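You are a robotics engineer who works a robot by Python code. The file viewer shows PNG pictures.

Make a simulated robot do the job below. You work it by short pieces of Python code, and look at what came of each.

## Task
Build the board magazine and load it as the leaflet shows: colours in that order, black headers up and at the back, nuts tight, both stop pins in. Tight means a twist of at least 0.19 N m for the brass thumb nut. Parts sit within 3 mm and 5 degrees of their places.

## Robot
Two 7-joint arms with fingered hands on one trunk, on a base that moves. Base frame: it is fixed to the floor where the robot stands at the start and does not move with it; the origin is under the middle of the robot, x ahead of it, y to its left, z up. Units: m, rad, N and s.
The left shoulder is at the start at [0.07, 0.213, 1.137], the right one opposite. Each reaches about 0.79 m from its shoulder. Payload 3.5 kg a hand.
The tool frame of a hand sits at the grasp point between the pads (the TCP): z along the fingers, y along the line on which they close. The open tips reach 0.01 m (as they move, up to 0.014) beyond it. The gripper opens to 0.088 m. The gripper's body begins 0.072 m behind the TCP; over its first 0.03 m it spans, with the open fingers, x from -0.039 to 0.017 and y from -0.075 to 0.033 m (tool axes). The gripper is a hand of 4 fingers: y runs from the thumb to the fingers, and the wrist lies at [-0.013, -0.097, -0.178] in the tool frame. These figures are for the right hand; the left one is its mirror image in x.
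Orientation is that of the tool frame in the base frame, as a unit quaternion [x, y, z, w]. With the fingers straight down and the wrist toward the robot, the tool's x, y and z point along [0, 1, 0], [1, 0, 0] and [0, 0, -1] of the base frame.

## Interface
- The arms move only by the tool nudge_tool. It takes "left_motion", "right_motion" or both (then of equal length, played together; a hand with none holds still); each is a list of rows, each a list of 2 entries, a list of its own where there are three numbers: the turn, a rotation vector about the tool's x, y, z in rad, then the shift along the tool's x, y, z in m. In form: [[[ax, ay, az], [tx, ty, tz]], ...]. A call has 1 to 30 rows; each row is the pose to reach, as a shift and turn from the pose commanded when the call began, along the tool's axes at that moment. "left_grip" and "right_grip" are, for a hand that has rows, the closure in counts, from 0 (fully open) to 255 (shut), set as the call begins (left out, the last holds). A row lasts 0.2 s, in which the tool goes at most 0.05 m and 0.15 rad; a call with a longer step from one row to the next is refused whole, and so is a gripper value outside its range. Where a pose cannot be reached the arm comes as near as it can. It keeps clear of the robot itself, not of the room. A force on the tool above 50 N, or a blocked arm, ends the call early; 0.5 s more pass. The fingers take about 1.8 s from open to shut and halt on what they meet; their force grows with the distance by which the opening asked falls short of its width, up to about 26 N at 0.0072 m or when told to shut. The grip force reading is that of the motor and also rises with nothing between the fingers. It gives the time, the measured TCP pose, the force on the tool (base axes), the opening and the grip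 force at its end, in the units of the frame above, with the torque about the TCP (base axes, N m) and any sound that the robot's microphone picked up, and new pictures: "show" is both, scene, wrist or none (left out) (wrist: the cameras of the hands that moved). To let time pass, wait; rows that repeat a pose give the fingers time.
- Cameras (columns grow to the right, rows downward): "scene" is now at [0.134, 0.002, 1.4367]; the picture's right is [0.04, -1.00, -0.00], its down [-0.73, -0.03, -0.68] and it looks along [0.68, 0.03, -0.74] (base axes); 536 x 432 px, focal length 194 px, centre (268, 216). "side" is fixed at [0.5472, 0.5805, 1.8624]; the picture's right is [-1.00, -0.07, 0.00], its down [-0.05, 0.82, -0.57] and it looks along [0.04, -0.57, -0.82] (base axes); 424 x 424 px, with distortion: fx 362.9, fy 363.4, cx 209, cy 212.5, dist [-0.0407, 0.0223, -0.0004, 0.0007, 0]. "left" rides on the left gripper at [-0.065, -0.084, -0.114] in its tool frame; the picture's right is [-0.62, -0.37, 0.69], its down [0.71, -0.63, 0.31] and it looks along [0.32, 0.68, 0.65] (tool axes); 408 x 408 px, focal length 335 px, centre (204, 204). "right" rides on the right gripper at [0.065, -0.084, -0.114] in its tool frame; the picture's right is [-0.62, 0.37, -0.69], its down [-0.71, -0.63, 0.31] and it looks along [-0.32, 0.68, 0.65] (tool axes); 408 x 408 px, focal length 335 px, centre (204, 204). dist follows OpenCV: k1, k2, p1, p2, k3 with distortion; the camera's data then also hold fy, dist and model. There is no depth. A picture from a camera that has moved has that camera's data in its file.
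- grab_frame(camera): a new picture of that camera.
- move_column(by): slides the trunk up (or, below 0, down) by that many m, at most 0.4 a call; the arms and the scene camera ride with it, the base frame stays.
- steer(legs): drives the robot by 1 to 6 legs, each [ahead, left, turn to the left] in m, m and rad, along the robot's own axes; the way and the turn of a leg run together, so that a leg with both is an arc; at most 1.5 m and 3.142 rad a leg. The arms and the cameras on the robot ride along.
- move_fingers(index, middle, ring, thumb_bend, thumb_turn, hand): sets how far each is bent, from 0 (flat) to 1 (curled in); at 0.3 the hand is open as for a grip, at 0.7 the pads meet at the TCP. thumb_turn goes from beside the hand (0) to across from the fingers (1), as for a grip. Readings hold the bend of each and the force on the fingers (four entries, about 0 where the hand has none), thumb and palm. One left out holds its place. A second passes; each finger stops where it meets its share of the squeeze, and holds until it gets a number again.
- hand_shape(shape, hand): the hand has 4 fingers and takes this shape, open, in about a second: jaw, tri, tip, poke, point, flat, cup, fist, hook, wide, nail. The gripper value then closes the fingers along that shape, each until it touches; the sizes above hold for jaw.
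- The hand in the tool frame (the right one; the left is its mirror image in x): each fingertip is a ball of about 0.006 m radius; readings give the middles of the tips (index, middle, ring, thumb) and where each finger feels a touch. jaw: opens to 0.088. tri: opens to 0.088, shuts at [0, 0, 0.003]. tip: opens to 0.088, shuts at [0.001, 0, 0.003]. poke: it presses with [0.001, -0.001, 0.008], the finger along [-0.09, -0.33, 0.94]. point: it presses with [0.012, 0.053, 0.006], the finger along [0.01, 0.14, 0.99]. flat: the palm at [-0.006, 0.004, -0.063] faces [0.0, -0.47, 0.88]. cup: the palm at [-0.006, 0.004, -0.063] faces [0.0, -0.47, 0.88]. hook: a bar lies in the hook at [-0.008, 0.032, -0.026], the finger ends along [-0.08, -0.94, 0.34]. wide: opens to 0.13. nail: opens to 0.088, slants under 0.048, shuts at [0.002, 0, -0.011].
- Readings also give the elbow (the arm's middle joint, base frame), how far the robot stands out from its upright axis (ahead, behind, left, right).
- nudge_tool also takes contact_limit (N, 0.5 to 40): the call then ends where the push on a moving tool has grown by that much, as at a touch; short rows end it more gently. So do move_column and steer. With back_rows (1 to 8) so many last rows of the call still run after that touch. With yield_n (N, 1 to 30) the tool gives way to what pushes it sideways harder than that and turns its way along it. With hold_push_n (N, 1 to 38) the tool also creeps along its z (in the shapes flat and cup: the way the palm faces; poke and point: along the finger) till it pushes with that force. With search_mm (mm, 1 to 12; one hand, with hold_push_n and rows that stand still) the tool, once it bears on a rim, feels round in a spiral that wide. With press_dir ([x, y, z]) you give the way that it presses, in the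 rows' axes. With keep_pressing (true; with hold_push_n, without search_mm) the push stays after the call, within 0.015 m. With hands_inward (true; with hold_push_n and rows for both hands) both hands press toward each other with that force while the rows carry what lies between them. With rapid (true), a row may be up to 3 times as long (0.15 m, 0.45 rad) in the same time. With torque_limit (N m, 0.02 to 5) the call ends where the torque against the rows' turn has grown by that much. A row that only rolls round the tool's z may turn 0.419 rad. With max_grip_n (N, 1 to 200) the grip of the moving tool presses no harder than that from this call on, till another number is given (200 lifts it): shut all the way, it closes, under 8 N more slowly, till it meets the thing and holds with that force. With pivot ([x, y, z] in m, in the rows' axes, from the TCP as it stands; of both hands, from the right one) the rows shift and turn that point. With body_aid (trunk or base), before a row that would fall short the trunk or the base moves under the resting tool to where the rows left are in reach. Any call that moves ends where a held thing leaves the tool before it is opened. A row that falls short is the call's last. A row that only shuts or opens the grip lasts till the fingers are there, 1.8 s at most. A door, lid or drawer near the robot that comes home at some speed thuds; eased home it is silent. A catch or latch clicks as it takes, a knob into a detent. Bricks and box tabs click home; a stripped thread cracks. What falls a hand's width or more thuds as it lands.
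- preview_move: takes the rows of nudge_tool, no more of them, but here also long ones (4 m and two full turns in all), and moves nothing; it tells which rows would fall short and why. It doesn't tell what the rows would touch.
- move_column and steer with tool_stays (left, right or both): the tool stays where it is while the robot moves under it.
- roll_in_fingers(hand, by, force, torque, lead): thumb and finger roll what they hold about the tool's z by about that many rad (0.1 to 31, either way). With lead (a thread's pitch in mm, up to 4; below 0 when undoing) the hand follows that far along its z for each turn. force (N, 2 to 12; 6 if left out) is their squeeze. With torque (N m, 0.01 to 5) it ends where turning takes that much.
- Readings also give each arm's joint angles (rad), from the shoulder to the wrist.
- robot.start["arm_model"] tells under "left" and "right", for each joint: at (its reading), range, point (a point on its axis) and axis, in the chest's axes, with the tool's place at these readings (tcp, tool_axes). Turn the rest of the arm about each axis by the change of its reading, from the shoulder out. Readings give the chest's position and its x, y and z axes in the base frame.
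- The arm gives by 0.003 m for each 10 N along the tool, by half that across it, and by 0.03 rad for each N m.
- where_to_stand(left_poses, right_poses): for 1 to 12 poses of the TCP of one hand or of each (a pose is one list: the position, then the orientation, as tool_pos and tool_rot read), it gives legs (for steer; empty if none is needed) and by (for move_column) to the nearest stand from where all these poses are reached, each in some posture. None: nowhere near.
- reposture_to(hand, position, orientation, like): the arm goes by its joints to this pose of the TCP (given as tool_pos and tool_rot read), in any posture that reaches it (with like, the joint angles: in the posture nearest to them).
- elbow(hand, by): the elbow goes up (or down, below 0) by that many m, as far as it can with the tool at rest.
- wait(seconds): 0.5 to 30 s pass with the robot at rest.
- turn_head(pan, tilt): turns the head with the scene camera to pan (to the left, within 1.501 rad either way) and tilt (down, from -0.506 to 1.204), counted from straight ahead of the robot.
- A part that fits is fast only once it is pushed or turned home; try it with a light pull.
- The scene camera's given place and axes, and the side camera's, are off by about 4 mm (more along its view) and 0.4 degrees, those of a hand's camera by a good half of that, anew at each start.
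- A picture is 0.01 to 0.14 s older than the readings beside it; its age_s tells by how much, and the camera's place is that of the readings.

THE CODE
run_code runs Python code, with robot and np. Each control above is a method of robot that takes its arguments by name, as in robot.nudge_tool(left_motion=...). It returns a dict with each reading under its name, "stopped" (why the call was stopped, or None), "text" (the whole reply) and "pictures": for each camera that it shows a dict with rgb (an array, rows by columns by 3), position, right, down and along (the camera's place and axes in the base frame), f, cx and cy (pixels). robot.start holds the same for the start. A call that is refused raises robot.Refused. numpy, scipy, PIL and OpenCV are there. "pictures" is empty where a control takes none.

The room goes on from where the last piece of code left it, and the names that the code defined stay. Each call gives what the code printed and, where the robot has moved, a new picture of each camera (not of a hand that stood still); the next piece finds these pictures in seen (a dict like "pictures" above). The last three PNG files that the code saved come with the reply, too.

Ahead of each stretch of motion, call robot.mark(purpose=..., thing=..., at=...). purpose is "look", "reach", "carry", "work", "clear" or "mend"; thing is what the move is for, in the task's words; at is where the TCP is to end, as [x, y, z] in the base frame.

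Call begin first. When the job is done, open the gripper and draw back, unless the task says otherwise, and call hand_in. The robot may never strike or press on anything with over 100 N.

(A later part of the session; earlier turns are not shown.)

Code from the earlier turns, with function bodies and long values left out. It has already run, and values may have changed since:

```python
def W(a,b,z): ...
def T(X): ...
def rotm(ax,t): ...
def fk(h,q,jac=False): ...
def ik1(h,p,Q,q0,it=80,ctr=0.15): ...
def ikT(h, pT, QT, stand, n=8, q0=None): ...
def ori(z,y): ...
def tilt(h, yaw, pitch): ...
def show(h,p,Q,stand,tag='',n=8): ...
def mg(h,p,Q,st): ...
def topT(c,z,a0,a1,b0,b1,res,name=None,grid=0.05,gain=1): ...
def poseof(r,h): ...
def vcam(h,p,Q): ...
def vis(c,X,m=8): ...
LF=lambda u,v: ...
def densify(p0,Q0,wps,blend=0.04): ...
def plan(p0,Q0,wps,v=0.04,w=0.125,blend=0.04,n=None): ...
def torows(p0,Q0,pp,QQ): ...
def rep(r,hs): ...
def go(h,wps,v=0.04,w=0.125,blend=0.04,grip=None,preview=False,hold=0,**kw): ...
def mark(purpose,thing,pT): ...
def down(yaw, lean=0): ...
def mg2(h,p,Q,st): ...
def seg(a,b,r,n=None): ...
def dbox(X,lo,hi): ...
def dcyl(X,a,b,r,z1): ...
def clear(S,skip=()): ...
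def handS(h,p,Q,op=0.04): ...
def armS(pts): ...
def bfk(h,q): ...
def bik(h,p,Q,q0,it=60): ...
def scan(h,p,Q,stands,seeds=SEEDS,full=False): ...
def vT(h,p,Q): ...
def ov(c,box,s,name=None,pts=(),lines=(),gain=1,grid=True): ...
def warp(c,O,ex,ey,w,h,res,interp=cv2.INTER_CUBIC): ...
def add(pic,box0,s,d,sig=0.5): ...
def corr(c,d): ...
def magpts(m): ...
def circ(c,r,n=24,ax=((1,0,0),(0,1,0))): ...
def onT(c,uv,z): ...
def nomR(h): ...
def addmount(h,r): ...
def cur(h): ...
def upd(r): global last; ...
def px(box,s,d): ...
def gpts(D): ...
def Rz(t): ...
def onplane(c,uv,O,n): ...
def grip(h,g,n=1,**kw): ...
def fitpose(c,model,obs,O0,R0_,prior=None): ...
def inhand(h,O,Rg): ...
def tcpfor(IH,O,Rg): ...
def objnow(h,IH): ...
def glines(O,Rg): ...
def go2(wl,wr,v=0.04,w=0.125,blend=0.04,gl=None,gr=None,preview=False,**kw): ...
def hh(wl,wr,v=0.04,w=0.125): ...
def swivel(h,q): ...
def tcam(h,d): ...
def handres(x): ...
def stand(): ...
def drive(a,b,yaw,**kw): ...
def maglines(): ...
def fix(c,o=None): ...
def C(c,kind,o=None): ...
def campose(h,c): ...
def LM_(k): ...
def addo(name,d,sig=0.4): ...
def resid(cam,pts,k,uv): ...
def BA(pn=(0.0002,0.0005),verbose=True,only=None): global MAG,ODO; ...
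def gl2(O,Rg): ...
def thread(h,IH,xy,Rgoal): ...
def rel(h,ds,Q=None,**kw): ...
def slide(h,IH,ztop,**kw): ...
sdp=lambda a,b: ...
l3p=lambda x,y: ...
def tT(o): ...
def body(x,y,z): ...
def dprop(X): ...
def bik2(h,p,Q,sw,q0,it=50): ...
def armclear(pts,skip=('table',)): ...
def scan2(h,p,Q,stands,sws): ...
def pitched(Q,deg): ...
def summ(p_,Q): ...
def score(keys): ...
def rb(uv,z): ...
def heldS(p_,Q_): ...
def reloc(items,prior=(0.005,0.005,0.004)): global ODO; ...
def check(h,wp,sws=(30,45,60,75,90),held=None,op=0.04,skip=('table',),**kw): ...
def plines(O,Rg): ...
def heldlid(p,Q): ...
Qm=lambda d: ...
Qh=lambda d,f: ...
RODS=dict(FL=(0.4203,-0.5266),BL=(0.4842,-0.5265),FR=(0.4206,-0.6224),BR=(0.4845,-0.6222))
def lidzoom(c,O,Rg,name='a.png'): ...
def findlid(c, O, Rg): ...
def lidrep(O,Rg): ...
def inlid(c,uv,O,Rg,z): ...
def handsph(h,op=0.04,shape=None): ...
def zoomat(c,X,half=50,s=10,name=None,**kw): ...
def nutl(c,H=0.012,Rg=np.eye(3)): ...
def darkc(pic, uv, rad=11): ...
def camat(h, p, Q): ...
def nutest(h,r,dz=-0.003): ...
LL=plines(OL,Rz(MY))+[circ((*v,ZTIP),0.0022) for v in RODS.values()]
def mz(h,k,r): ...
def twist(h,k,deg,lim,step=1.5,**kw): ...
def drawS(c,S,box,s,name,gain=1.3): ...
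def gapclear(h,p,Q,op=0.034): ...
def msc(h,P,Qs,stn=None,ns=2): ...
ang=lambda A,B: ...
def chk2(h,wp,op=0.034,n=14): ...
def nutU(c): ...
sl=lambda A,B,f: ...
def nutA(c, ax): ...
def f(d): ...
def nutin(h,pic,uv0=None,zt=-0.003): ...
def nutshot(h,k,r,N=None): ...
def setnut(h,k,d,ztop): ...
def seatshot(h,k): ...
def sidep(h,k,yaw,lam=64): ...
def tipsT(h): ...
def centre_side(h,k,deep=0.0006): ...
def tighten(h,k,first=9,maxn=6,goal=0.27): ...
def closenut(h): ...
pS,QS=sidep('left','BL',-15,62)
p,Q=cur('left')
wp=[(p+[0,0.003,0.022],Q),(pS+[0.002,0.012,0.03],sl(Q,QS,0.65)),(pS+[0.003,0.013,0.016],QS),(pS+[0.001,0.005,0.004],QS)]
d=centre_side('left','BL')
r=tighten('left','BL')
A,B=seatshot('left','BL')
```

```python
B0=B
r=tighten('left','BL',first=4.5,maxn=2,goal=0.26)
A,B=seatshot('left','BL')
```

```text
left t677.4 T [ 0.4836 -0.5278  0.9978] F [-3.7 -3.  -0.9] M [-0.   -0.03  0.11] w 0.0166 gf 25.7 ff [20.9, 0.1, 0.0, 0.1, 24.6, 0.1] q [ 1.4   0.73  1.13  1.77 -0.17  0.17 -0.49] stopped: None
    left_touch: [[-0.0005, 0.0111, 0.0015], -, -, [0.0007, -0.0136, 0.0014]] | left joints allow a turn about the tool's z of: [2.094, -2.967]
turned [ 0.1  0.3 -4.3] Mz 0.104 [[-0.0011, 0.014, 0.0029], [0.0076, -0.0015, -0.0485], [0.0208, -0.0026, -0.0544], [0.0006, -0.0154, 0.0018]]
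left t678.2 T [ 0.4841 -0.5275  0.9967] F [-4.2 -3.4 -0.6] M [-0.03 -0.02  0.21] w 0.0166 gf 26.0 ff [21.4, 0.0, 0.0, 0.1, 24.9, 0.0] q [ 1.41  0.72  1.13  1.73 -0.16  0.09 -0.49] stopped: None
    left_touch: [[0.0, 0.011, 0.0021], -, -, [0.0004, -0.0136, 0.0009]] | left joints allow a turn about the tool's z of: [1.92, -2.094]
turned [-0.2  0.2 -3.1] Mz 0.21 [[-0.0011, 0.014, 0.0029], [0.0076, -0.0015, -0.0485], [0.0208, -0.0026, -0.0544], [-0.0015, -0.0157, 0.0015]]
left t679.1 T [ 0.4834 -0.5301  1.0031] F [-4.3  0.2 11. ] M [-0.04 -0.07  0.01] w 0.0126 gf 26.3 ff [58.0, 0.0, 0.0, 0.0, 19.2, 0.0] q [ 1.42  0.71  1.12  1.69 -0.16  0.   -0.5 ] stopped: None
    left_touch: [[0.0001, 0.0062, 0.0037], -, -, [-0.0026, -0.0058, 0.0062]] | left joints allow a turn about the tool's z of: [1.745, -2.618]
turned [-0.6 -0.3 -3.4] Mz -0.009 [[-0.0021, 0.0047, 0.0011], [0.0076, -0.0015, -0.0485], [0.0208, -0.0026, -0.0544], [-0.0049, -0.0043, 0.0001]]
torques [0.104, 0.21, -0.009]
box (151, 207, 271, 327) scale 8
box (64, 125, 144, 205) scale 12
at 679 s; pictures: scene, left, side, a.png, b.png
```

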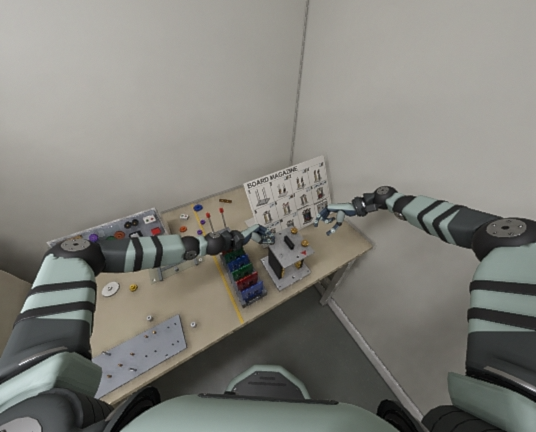

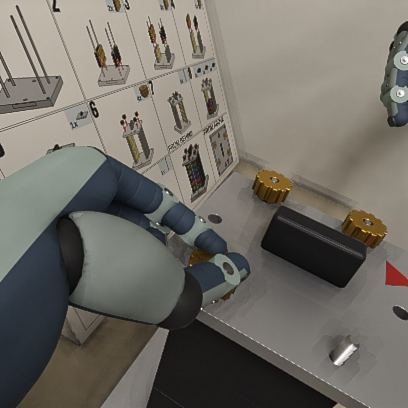

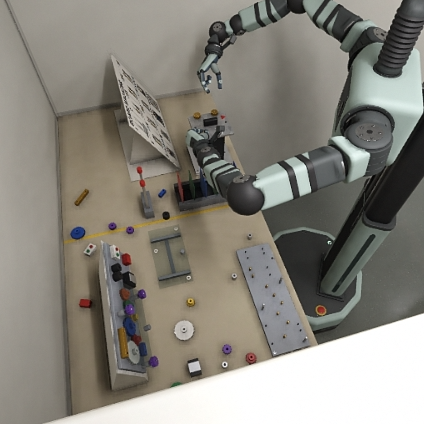

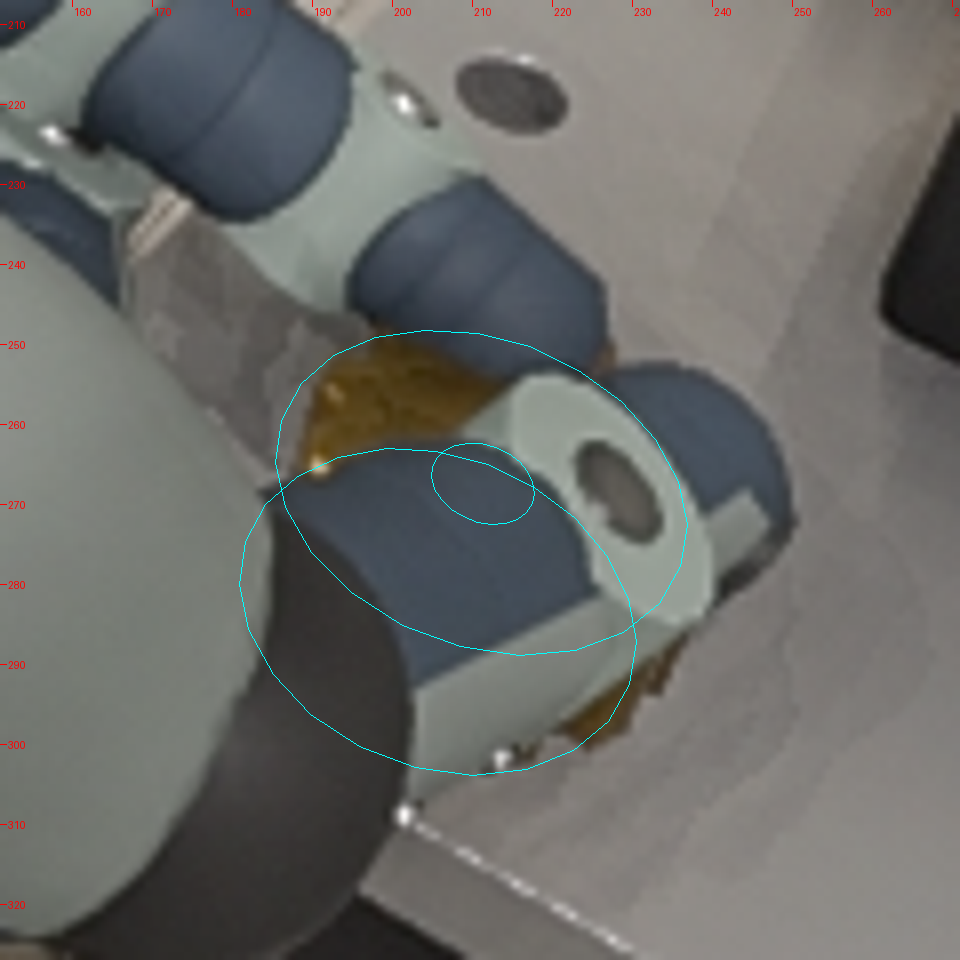

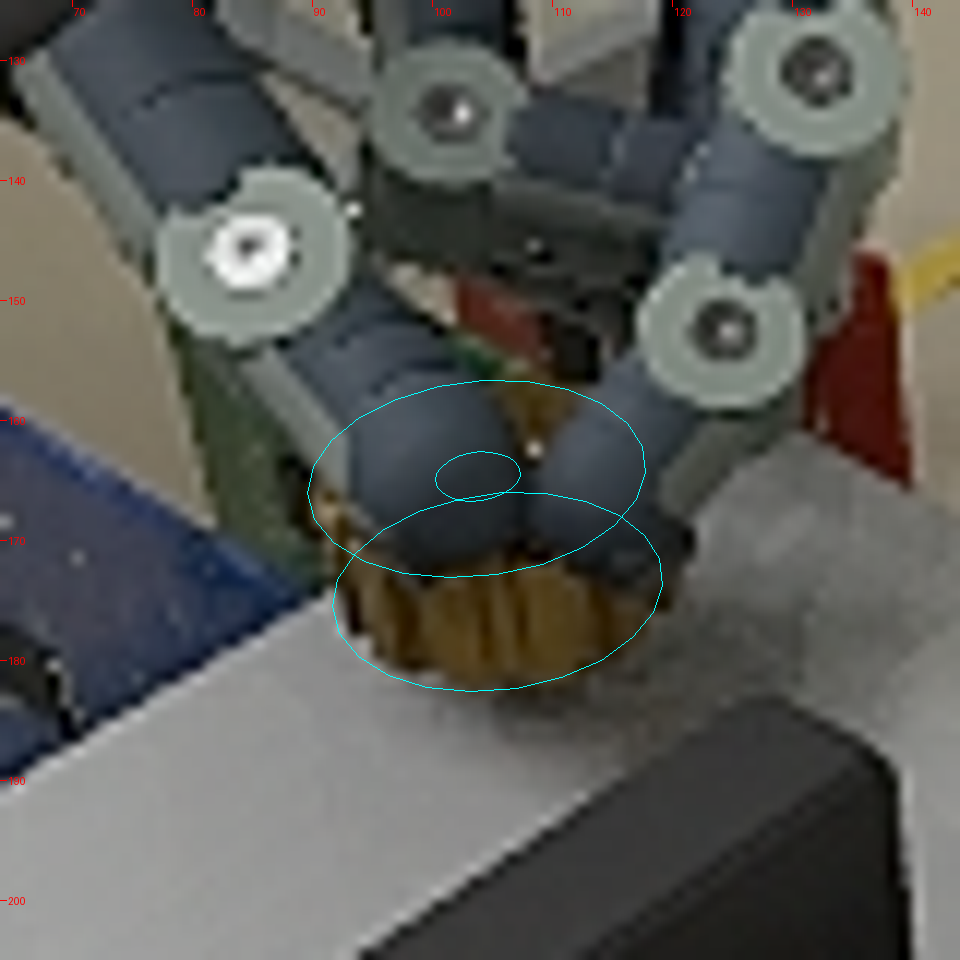

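```python
N4=np.array([0.6705,0.2591])
sd=C(robot.grab_frame(camera='side')['pictures']['side'],'side')
zoomat(sd,[*N4,0.836],50,9,name='a.png',lines=nutl(np.array([*N4,0.836]),0.0105))
print(stand())
for y in (0,15,30,45,60): print(y,msc('left',[*N4,0.8335],[down(y)]),clear(handS('left',[*N4,0.8335],down(y),0.036),('table',)))
p,Q=cur('left')
wp=[(p+[0,0.004,0.03],Q),((0.52,-0.45,1.06),down(-45,-35)),((0.60,-0.22,1.0),down(-35,-5)),((0.59,0.12,0.94),down(5)),((*(N4-[0.005,0.01]),0.90),down(30)),((*N4,0.875),down(30))]
check('left',wp,v=0.045)
```

```text
box (162, 354, 262, 454) scale 9
[ 0.0318 -0.2523 -0.5511  1.2617]
0 [-1.] (np.float64(0.024), 'cab')
15 [0.3529] (np.float64(0.026), 'cab')
30 [0.502] (np.float64(0.023), 'cab')
45 [0.5404] (np.float64(0.022), 'cab')
60 [0.4974] (np.float64(0.024), 'cab')
[ 0.482 -0.528  1.023] 13 rodBL [0.62 0.82 0.8  0.79 0.79] [130. 130. 130. 130. 130.] 
[ 0.499 -0.492  1.045] 39 rodBL [0.71 0.69 0.68 0.68 0.7 ] [189. 189. 189. 189. 189.] 
[ 0.521 -0.445  1.055] 75 rodBL [0.61 0.6  0.61 0.62 0.64] [236. 236. 236. 236. 236.] 
[ 0.549 -0.366  1.038] 100 rack [0.5  0.5  0.51 0.53 0.52] [259. 259. 259. 254. 253.] 
[ 0.578 -0.284  1.017] 99 rack [0.45 0.45 0.46 0.47 0.43] [280. 264. 229. 211. 210.] 
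[ 0.599 -0.2    0.997] 156 rack [ 0.41  0.38  0.43  0.44 -1.  ] [272. 223. 188. 170. 169.] 
[ 0.597 -0.112  0.981] 159 sample [ 0.23  0.04 -1.    0.41 -1.  ] [224. 177. 186. 127. 106.] 
[ 0.594 -0.024  0.965] 159 sample [-1.   -1.   -1.    0.46 -1.  ] [184. 209. 148. 101. 198.] 
[0.592 0.064 0.95 ] 159 sample [-1.   -1.    0.56  0.55 -1.  ] [174. 168.  98.  90. 144.] 
[0.607 0.149 0.931] 138 cab [-1.   -1.    0.61  0.53 -1.  ] [105. 105.  94.  91. 132.] 
[0.65  0.222 0.908] 60 cab [-1.   -1.    0.76  0.66  0.55] [ 63. 150. 101.  95.  88.] 
[0.67  0.259 0.875] 23 cab [0.71 0.58 0.46 0.34 0.23] [72. 72. 72. 72. 69.] 
[0.67  0.259 0.875] 23 cab [0.71 0.58 0.46 0.34 0.23] [72. 72. 72. 72. 69.] 
23 rows; every row is in reach
left fingertips at the last pose, as now bent (base frame): [[0.556, 0.472, 0.878], [0.545, 0.472, 0.928], [0.534, 0.48, 0.934], [0.552, 0.463, 0.879]]
at 679 s; pictures: scene, side, a.png
```

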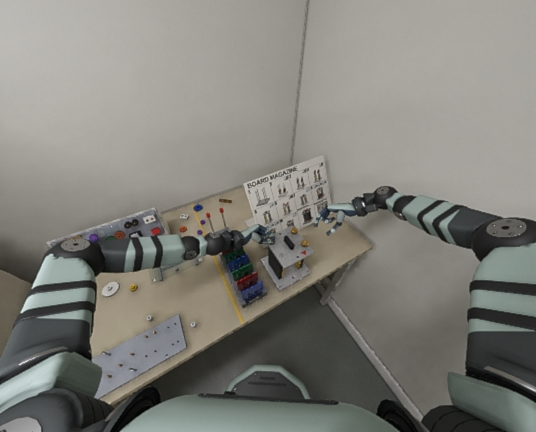

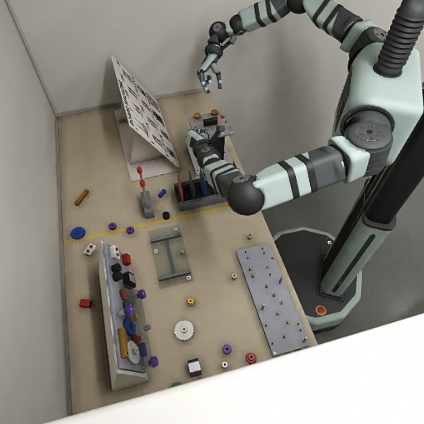

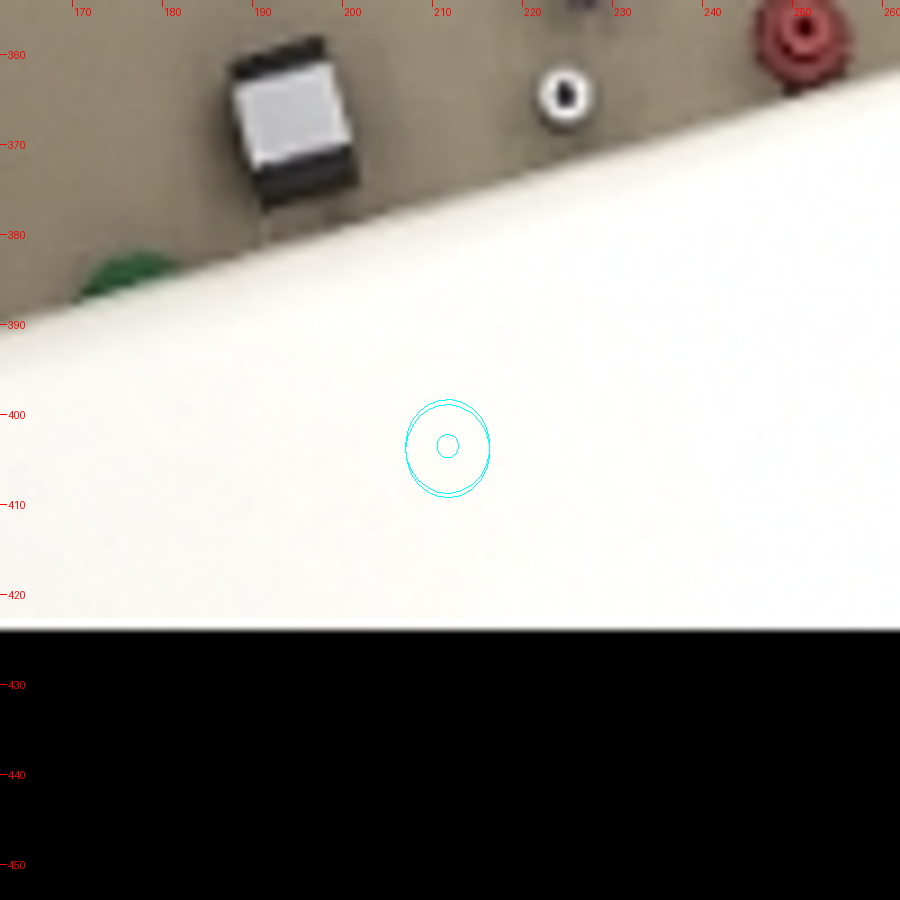

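```python
p,Q=cur('left')
wp=[(p+[0,0.004,0.035],Q),((0.52,-0.45,1.06),down(-45,-35)),((0.60,-0.22,1.0),down(-35,-5)),((0.59,0.10,0.94),down(5)),((*(N4-[0.01,0.025]),0.90),down(30)),((*(N4-[0.002,0.006]),0.875),down(30))]
mark('reach','brass thumb nut',[*N4,0.875])
r=go('left',wp,v=0.045,grip=153)
pic=robot.grab_frame(camera='left')['pictures']['left']
zoomat(C(pic,'left'),[*N4,0.836],60,8,name='a.png',lines=nutl(np.array([*N4,0.836]),0.0105),gain=1.3)
B=robot.grab_frame(camera='right')['pictures']['right'];ov(C(B,'right'),(0,50,300,350),3.4,name='b.png',lines=LL,gain=1.2)
```

```text
left t684.9 T [0.6729 0.2593 0.8787] F [ 0.2 -0.6 -0.9] M [-0.02 -0.   -0.04] w 0.0343 gf 0.0 ff [0.0, 0.0, 0.0, 0.0, 0.1, 0.0] q [ 2.46  1.83  0.4   0.99  0.6   0.22 -1.28] stopped: None
    left joints allow a turn about the tool's z of: [0.524, -0.524]
    err mm [2.2 9.  4.4] deg [0.65 0.11 0.24]
box (217, 218, 337, 338) scale 8
at 685 s; pictures: scene, right, left, side, a.png, b.png
```

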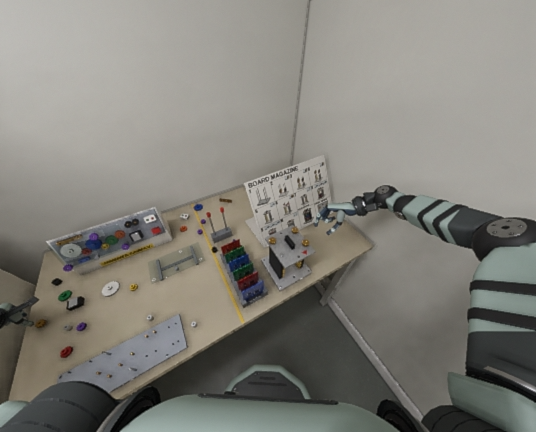

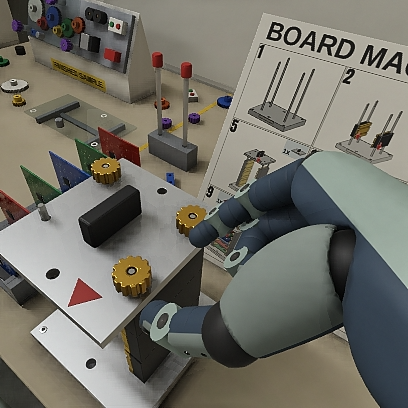

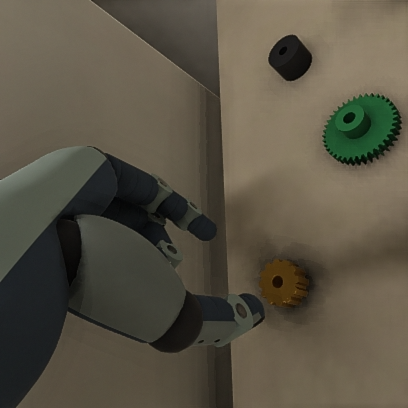

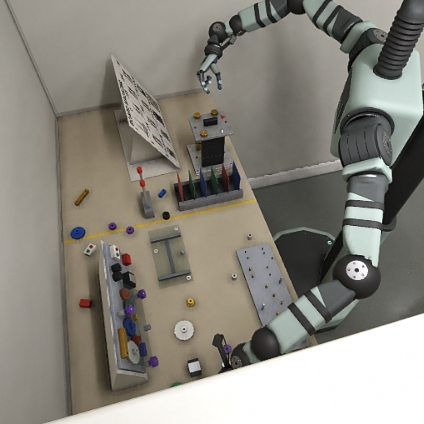

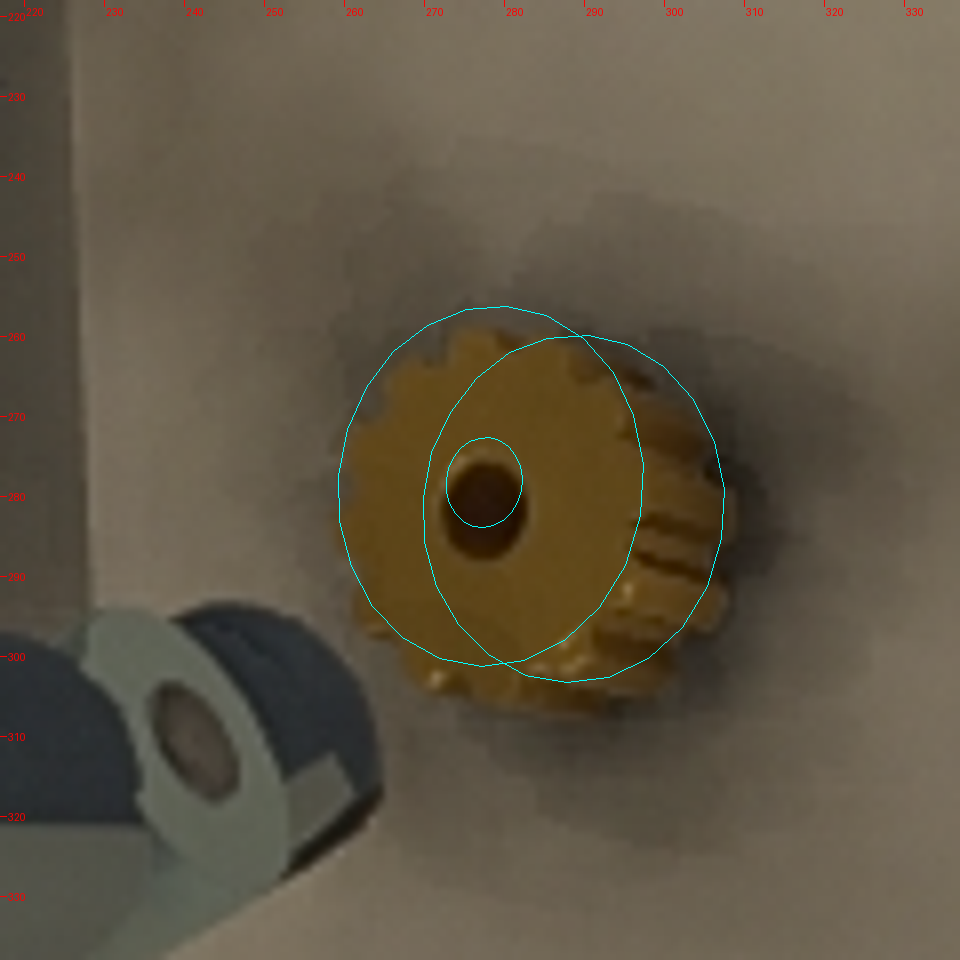

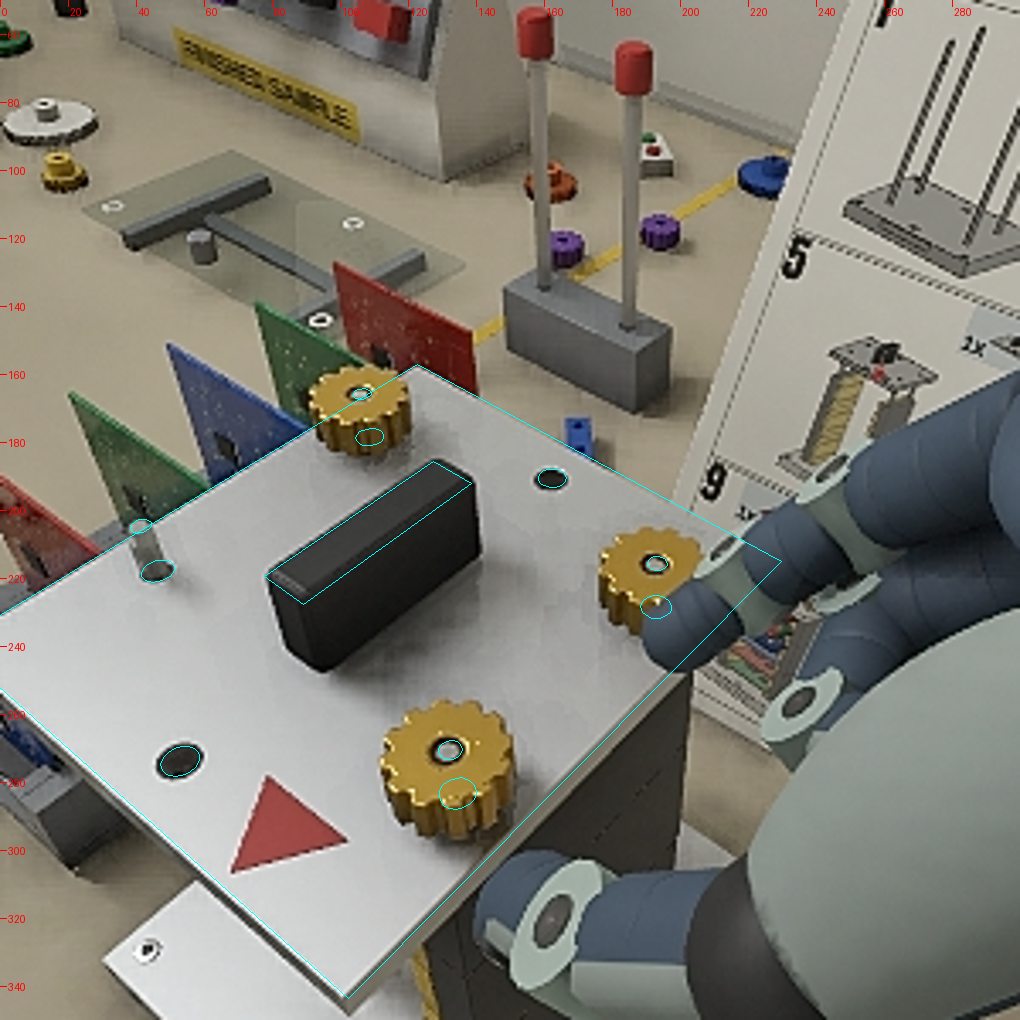

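```python
pic=robot.grab_frame(camera='left')['pictures']['left'];uv=darkc(pic,(277.5,281.5));n=onT(C(pic,'left'),uv,0.836);p,Q=cur('left');print(uv,n,p)
tgt=np.r_[n[:2],0.8345]
mark('reach','brass thumb nut',tgt)
r=go('left',[(np.r_[n[:2],0.856],down(30)),(tgt,down(30))],v=0.012,blend=0.01)
pic=robot.grab_frame(camera='left')['pictures']['left']
zoomat(C(pic,'left'),n,60,8,name='a.png',lines=nutl(n,0.0105),gain=1.5)
```

```text
[277.6104 281.9802] [0.6685 0.2593 0.836 ] [0.6707 0.2621 0.8794]
left t686.4 T [0.669  0.258  0.8332] F [0.5 0.3 0.2] M [-0.02  0.02  0.01] w 0.0343 gf 0.2 ff [0.1, 0.0, 0.0, 0.1, 0.1, 0.0] q [ 2.78  1.89  0.07  0.85  0.52  0.19 -1.36] stopped: None
    left joints allow a turn about the tool's z of: [0.349, -0.349]
    err mm [-1.2 -0.7 -0.9] deg [-0.11  0.11  0.25]
box (155, 201, 275, 321) scale 8
at 686 s; pictures: scene, left, side, a.png
```

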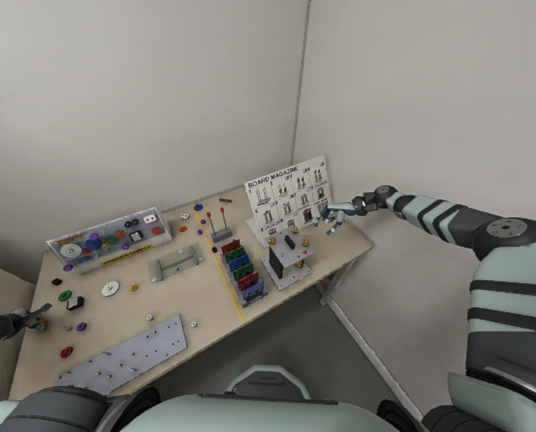

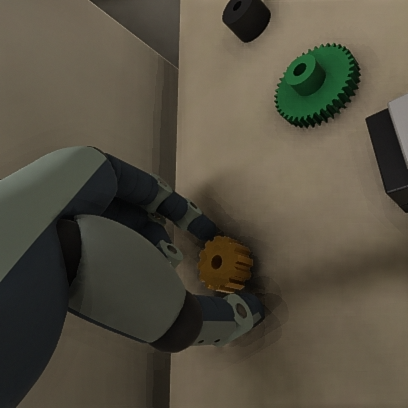

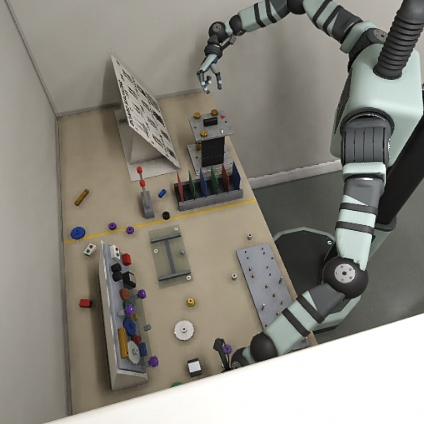

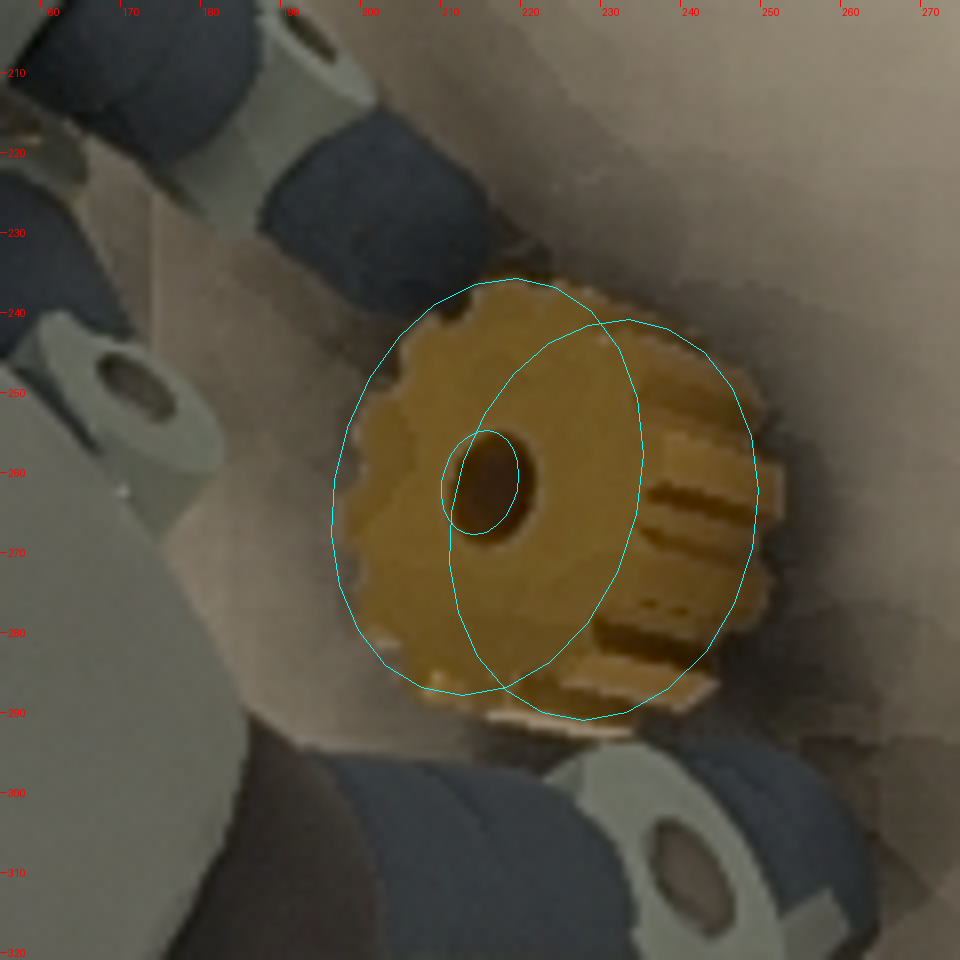

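```python
r=closenut('left')
p,Q=cur('left')
for y in (-60,-75,-90,-105,-120): print(y,msc('left',[*RODS['FL'],1.005],[down(y)]),clear(handS('left',[*RODS['FL'],1.0],down(y),0.024),('rack','mag','lid','rodFL')))
pH=np.array([*RODS['FL'],1.0245])
```

```text
[216.6946 262.1258] corr [ 0.6 -0.3 -0.1]
left t688.5 T [0.669  0.258  0.8332] F [-0.1 -0.1  0.5] M [-0.    0.05 -0.01] w 0.0199 gf 6.7 ff [6.5, 0.1, 0.0, 0.1, 6.3, 0.1] q [ 2.78  1.89  0.07  0.86  0.51  0.19 -1.36] stopped: None
    left_mean force: [0.04, -0.16, 0.04] | left_touch: [[-0.0007, 0.0111, 0.0035], -, -, [-0.0001, -0.0126, 0.0018]] | right_mean force: [-0.07, -0.1, 0.04] | left joints allow a turn about the tool's z of: [0.349, -0.349]
[[-0.001, 0.0151, 0.0026], [0.007, -0.002, -0.0483], [0.021, -0.0029, -0.0552], [0.0003, -0.017, 0.0018]]
hole px [217.4 264.4] in tool [-0.7 -1.3 -3. ]
box (157, 202, 277, 322) scale 8
-60 [0.4844] (np.float64(0.005), 'handle')
-75 [0.5742] (np.float64(0.004), 'handle')
-90 [0.6568] (np.float64(0.007), 'handle')
-105 [0.6652] (np.float64(0.01), 'handle')
-120 [0.6155] (np.float64(0.009), 'handle')
at 689 s; pictures: scene, left, side, a.png
```

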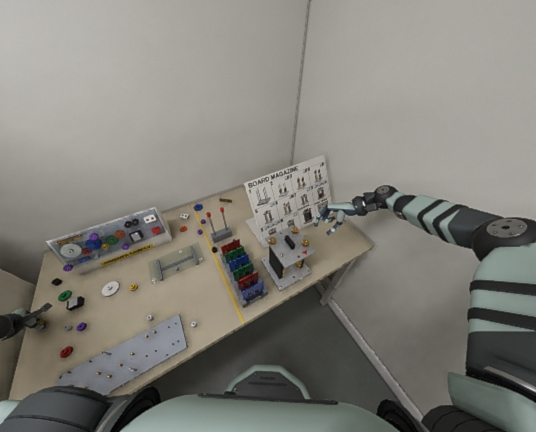

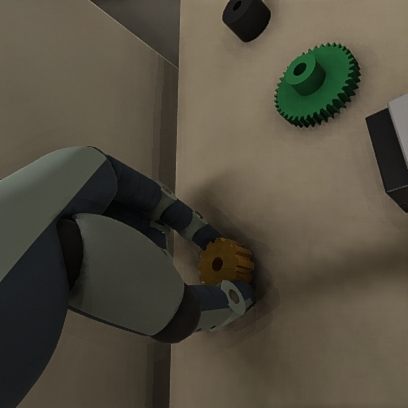

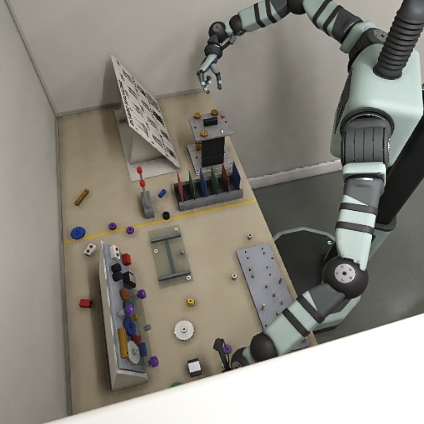

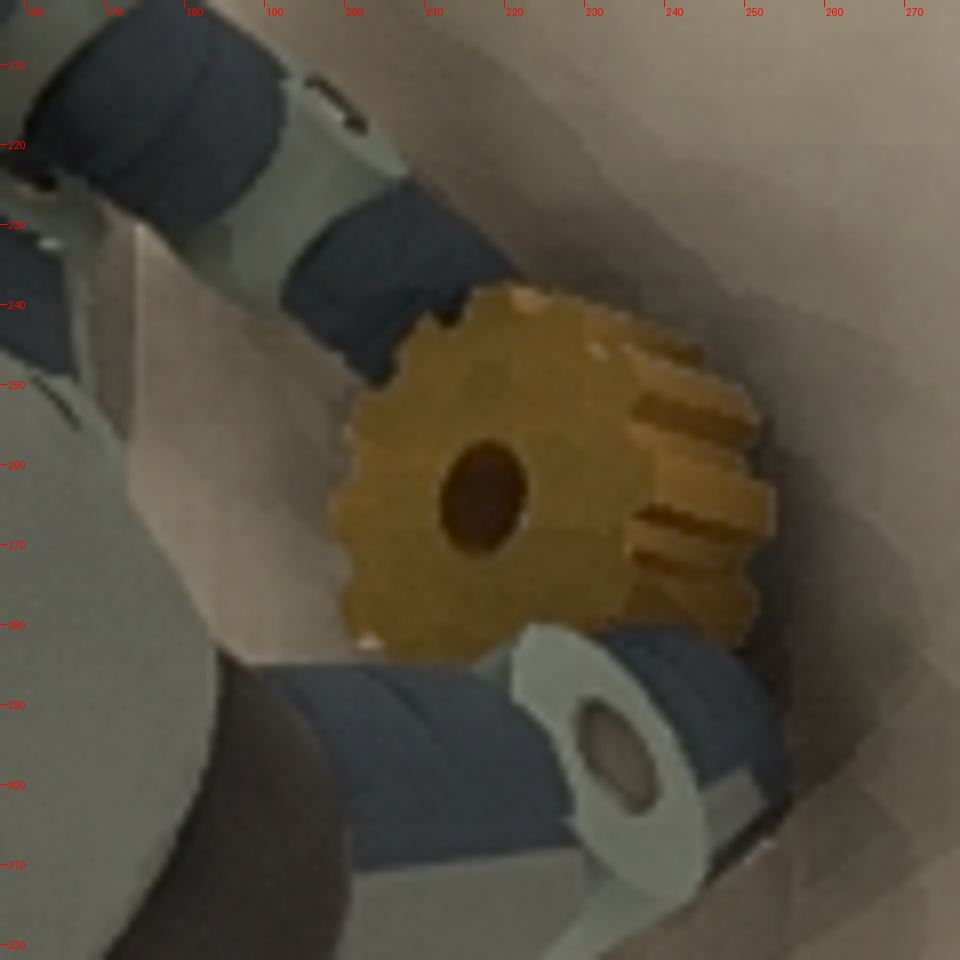

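```python
for y in (-135,-150,-165): print(y,msc('left',[*RODS['FL'],1.005],[down(y)]),clear(handS('left',[*RODS['FL'],1.0],down(y),0.030),('rack','mag','lid','rodFL')))
p,Q=cur('left')
wp=[(p+[-0.003,-0.004,0.05],Q),((0.59,0.10,0.94),down(3)),((0.59,-0.22,1.01),down(-45)),((0.47,-0.46,1.06),down(-90)),((RODS['FL'][0]+0.004,RODS['FL'][1]+0.008,1.05),down(-105)),((*RODS['FL'],1.029),down(-105))]
check('left',wp,v=0.042)
print(hh(wp,[cur('right')]).min())
```

```text
-135 [0.5271] (np.float64(0.008), 'handle')
-150 [0.4286] (np.float64(0.011), 'handle')
-165 [0.3398] (np.float64(0.016), 'handle')
[0.666 0.257 0.852] 25 cab [0.67 0.15 0.31 0.26 0.19] [75. 75. 75. 75. 72.] 
[0.644 0.212 0.899] 71 cab [-1.   -1.    0.75  0.64  0.52] [ 63. 159. 104.  99.  93.] 
[0.61  0.142 0.925] 140 sample [-1.   -1.    0.63  0.55 -1.  ] [113. 105.  96.  92. 135.] 
[0.59  0.066 0.947] 161 sample [-1.   -1.    0.55  0.54 -1.  ] [174. 168.  97.  90. 146.] 
[ 0.59  -0.014  0.965] 164 sample [-1.   -1.   -1.    0.44 -1.  ] [183. 193. 148.  98. 172.] 
[ 0.59  -0.095  0.983] 166 sample [ 0.15 -1.   -1.    0.38 -1.  ] [214. 174. 155. 119. 106.] 
[ 0.59  -0.175  1.   ] 167 sample [ 0.31  0.23  0.2   0.39 -1.  ] [258. 208. 172. 154. 124.] 
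[ 0.573 -0.253  1.017] 116 rack [0.38 0.38 0.39 0.41 0.35] [293. 251. 216. 198. 199.] 
[ 0.537 -0.326  1.032] 95 rack [0.38 0.39 0.4  0.41 0.33] [275. 275. 264. 248. 250.] 
[ 0.501 -0.398  1.047] 93 rodBL [0.46 0.46 0.47 0.49 0.32] [267. 267. 267. 267. 267.] 
[ 0.463 -0.468  1.057] 49 rodBL [0.6  0.6  0.62 0.59 0.32] [206. 206. 206. 206. 206.] 
[ 0.424 -0.52   1.046] 32 handle [0.53 0.69 0.77 0.6  0.34] [148. 148. 148. 148. 148.] 
[ 0.42  -0.527  1.029] 16 handle [0.5  0.66 0.77 0.63 0.38] [141. 141. 141. 141. 141.] 
24 rows; every row is in reach
left fingertips at the last pose, as now bent (base frame): [[0.564, -0.379, 1.024], [0.571, -0.362, 1.076], [0.585, -0.359, 1.082], [0.563, -0.347, 1.025]]
0.088
at 689 s; pictures: scene, side
```

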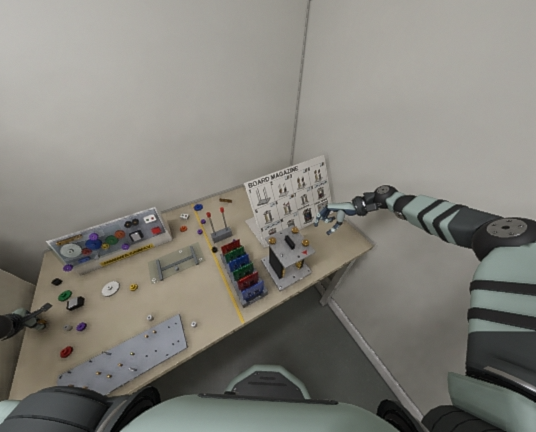

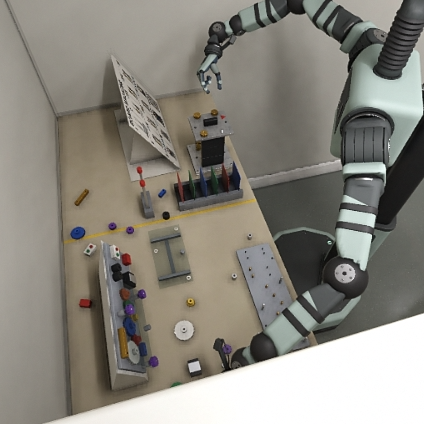

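```python
mark('carry','brass thumb nut',[*RODS['FL'],1.029])
r=go('left',wp,v=0.042,hold=1)
A,B,n=nutshot('left','FL',r)
```

```text
left t694.6 T [ 0.4177 -0.5266  1.0268] F [ 0.6  0.2 -1.1] M [-0.01  0.03 -0.02] w 0.0204 gf 7.1 ff [6.6, 0.0, 0.0, 0.0, 6.7, 0.1] q [ 1.9   0.36  1.1   1.76  0.52 -0.13 -1.36] stopped: None
    left_touch: [[-0.001, 0.0121, 0.004], -, -, [-0.0002, -0.0132, 0.002]] | left joints allow a turn about the tool's z of: [1.92, -1.92]
    err mm [-3.1  0.1 -1.9] deg [ 0.03 -0.15 -0.22]
hole px [217.4 263.7] in tool [-0.9 -1.  -3. ]
nut top [ 0.4166 -0.5253  1.0301] touch est [ 0.4167 -0.5258  1.0301] rod (0.4203, -0.5266) [[-0.001, 0.0151, 0.0026], [0.007, -0.002, -0.0483], [0.0206, -0.0034, -0.0542], [0.0003, -0.017, 0.0018]]
box (-7, 150, 83, 240) scale 11
at 695 s; pictures: scene, left, side, a.png, b.png
```

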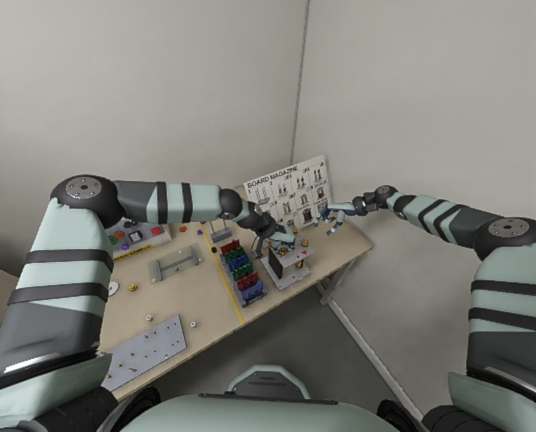

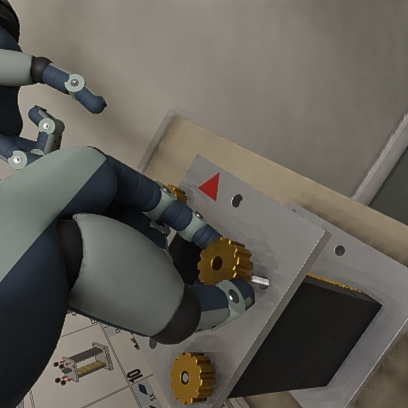

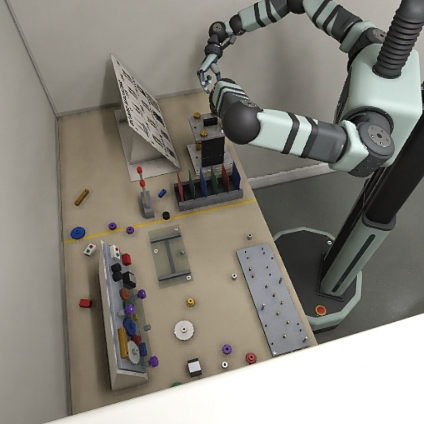

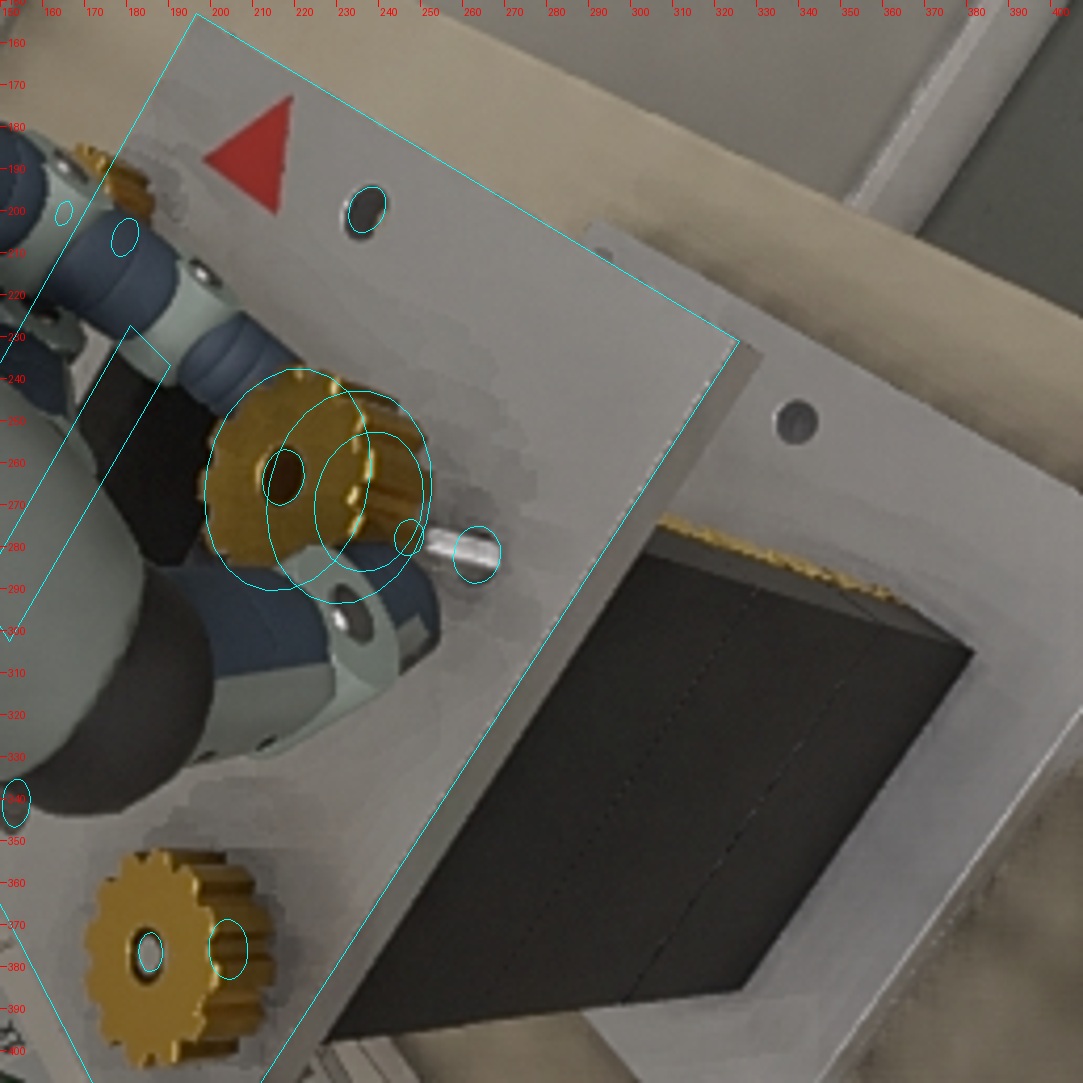

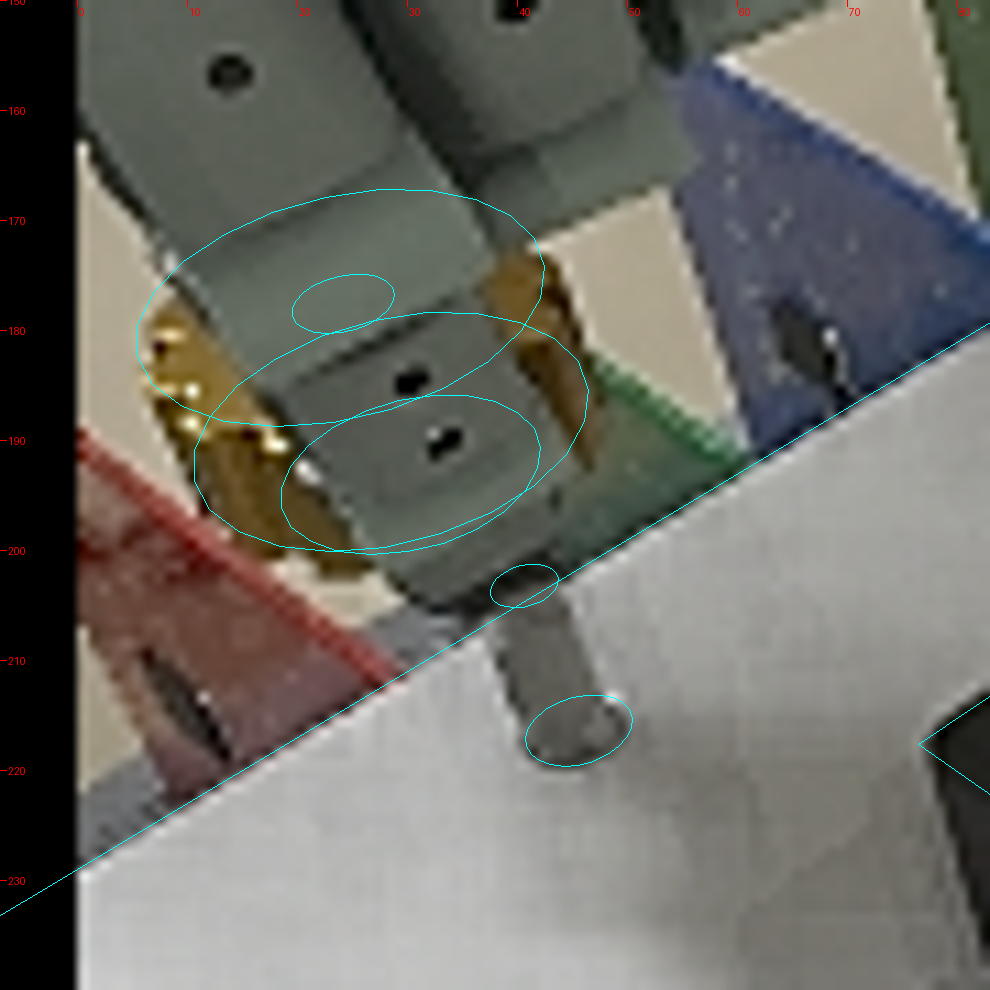

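```python
d=np.r_[np.array(RODS['FL'])-n[:2],-0.008]
r=rel('left',[d*0.4,d*0.8,d,d])
A=robot.grab_frame(camera='left')['pictures']['left'];p,Q=cur('left');n=p+Q@nutin('left',A);d2=np.array(RODS['FL'])-n[:2];print(n,d2)
r=setnut('left','FL',d2*0.8,n[2])
A,B,n=nutshot('left','FL',r)
```

```text
left t695.4 T [ 0.4206 -0.5275  1.0171] F [ 0.4 -0.4 -0.3] M [-0.02 -0.    0.01] w 0.0204 gf 7.2 ff [6.6, 0.0, 0.0, 0.1, 6.7, 0.0] q [ 1.88  0.36  1.09  1.74  0.51 -0.13 -1.38] stopped: None
    left_touch: [[-0.001, 0.0118, 0.0034], -, -, [-0.0006, -0.0131, 0.0026]] | left joints allow a turn about the tool's z of: [1.92, -1.92]
hole px [217.4 263.6] in tool [-0.9 -1.  -3. ]
[ 0.4206 -0.5266  1.0204] [-0.0003  0.    ]
left t698.0 T [ 0.4204 -0.5266  1.0059] F [-1.   0.5 -0.3] M [ 0.03  0.01 -0.02] w 0.0177 gf 6.8 ff [6.3, 0.1, 0.1, 0.0, 6.8, 0.1] q [ 1.85  0.36  1.09  1.73  0.51 -0.11 -1.4 ] stopped: stopped in row 10 (left hand): the force on the tool changed by as much as was asked; the commanded pose now lies on the row's line, as far along as the tool got
    left_touch: [[-0.0018, 0.0122, 0.0034], -, -, [-0.0002, -0.0113, 0.003]] | left joints allow a turn about the tool's z of: [2.094, -1.92] | stopped in row 10 (left hand): the force on the tool changed by as much as was asked; the commanded pose now lies on the row's line, as far along as the tool got
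moved [-0.      0.0016 -0.0111]
hole px [218.4 263.1] in tool [-1.5 -1.2 -3. ]
nut top [ 0.42   -0.5246  1.0093] touch est [ 0.4201 -0.5263  1.0093] rod (0.4203, -0.5266) [[-0.0004, 0.015, 0.0047], [0.007, -0.002, -0.0483], [0.0206, -0.0034, -0.0542], [-0.0013, -0.017, 0.003]]
box (-7, 151, 83, 241) scale 11
at 698 s; pictures: scene, left, side, a.png, b.png
```

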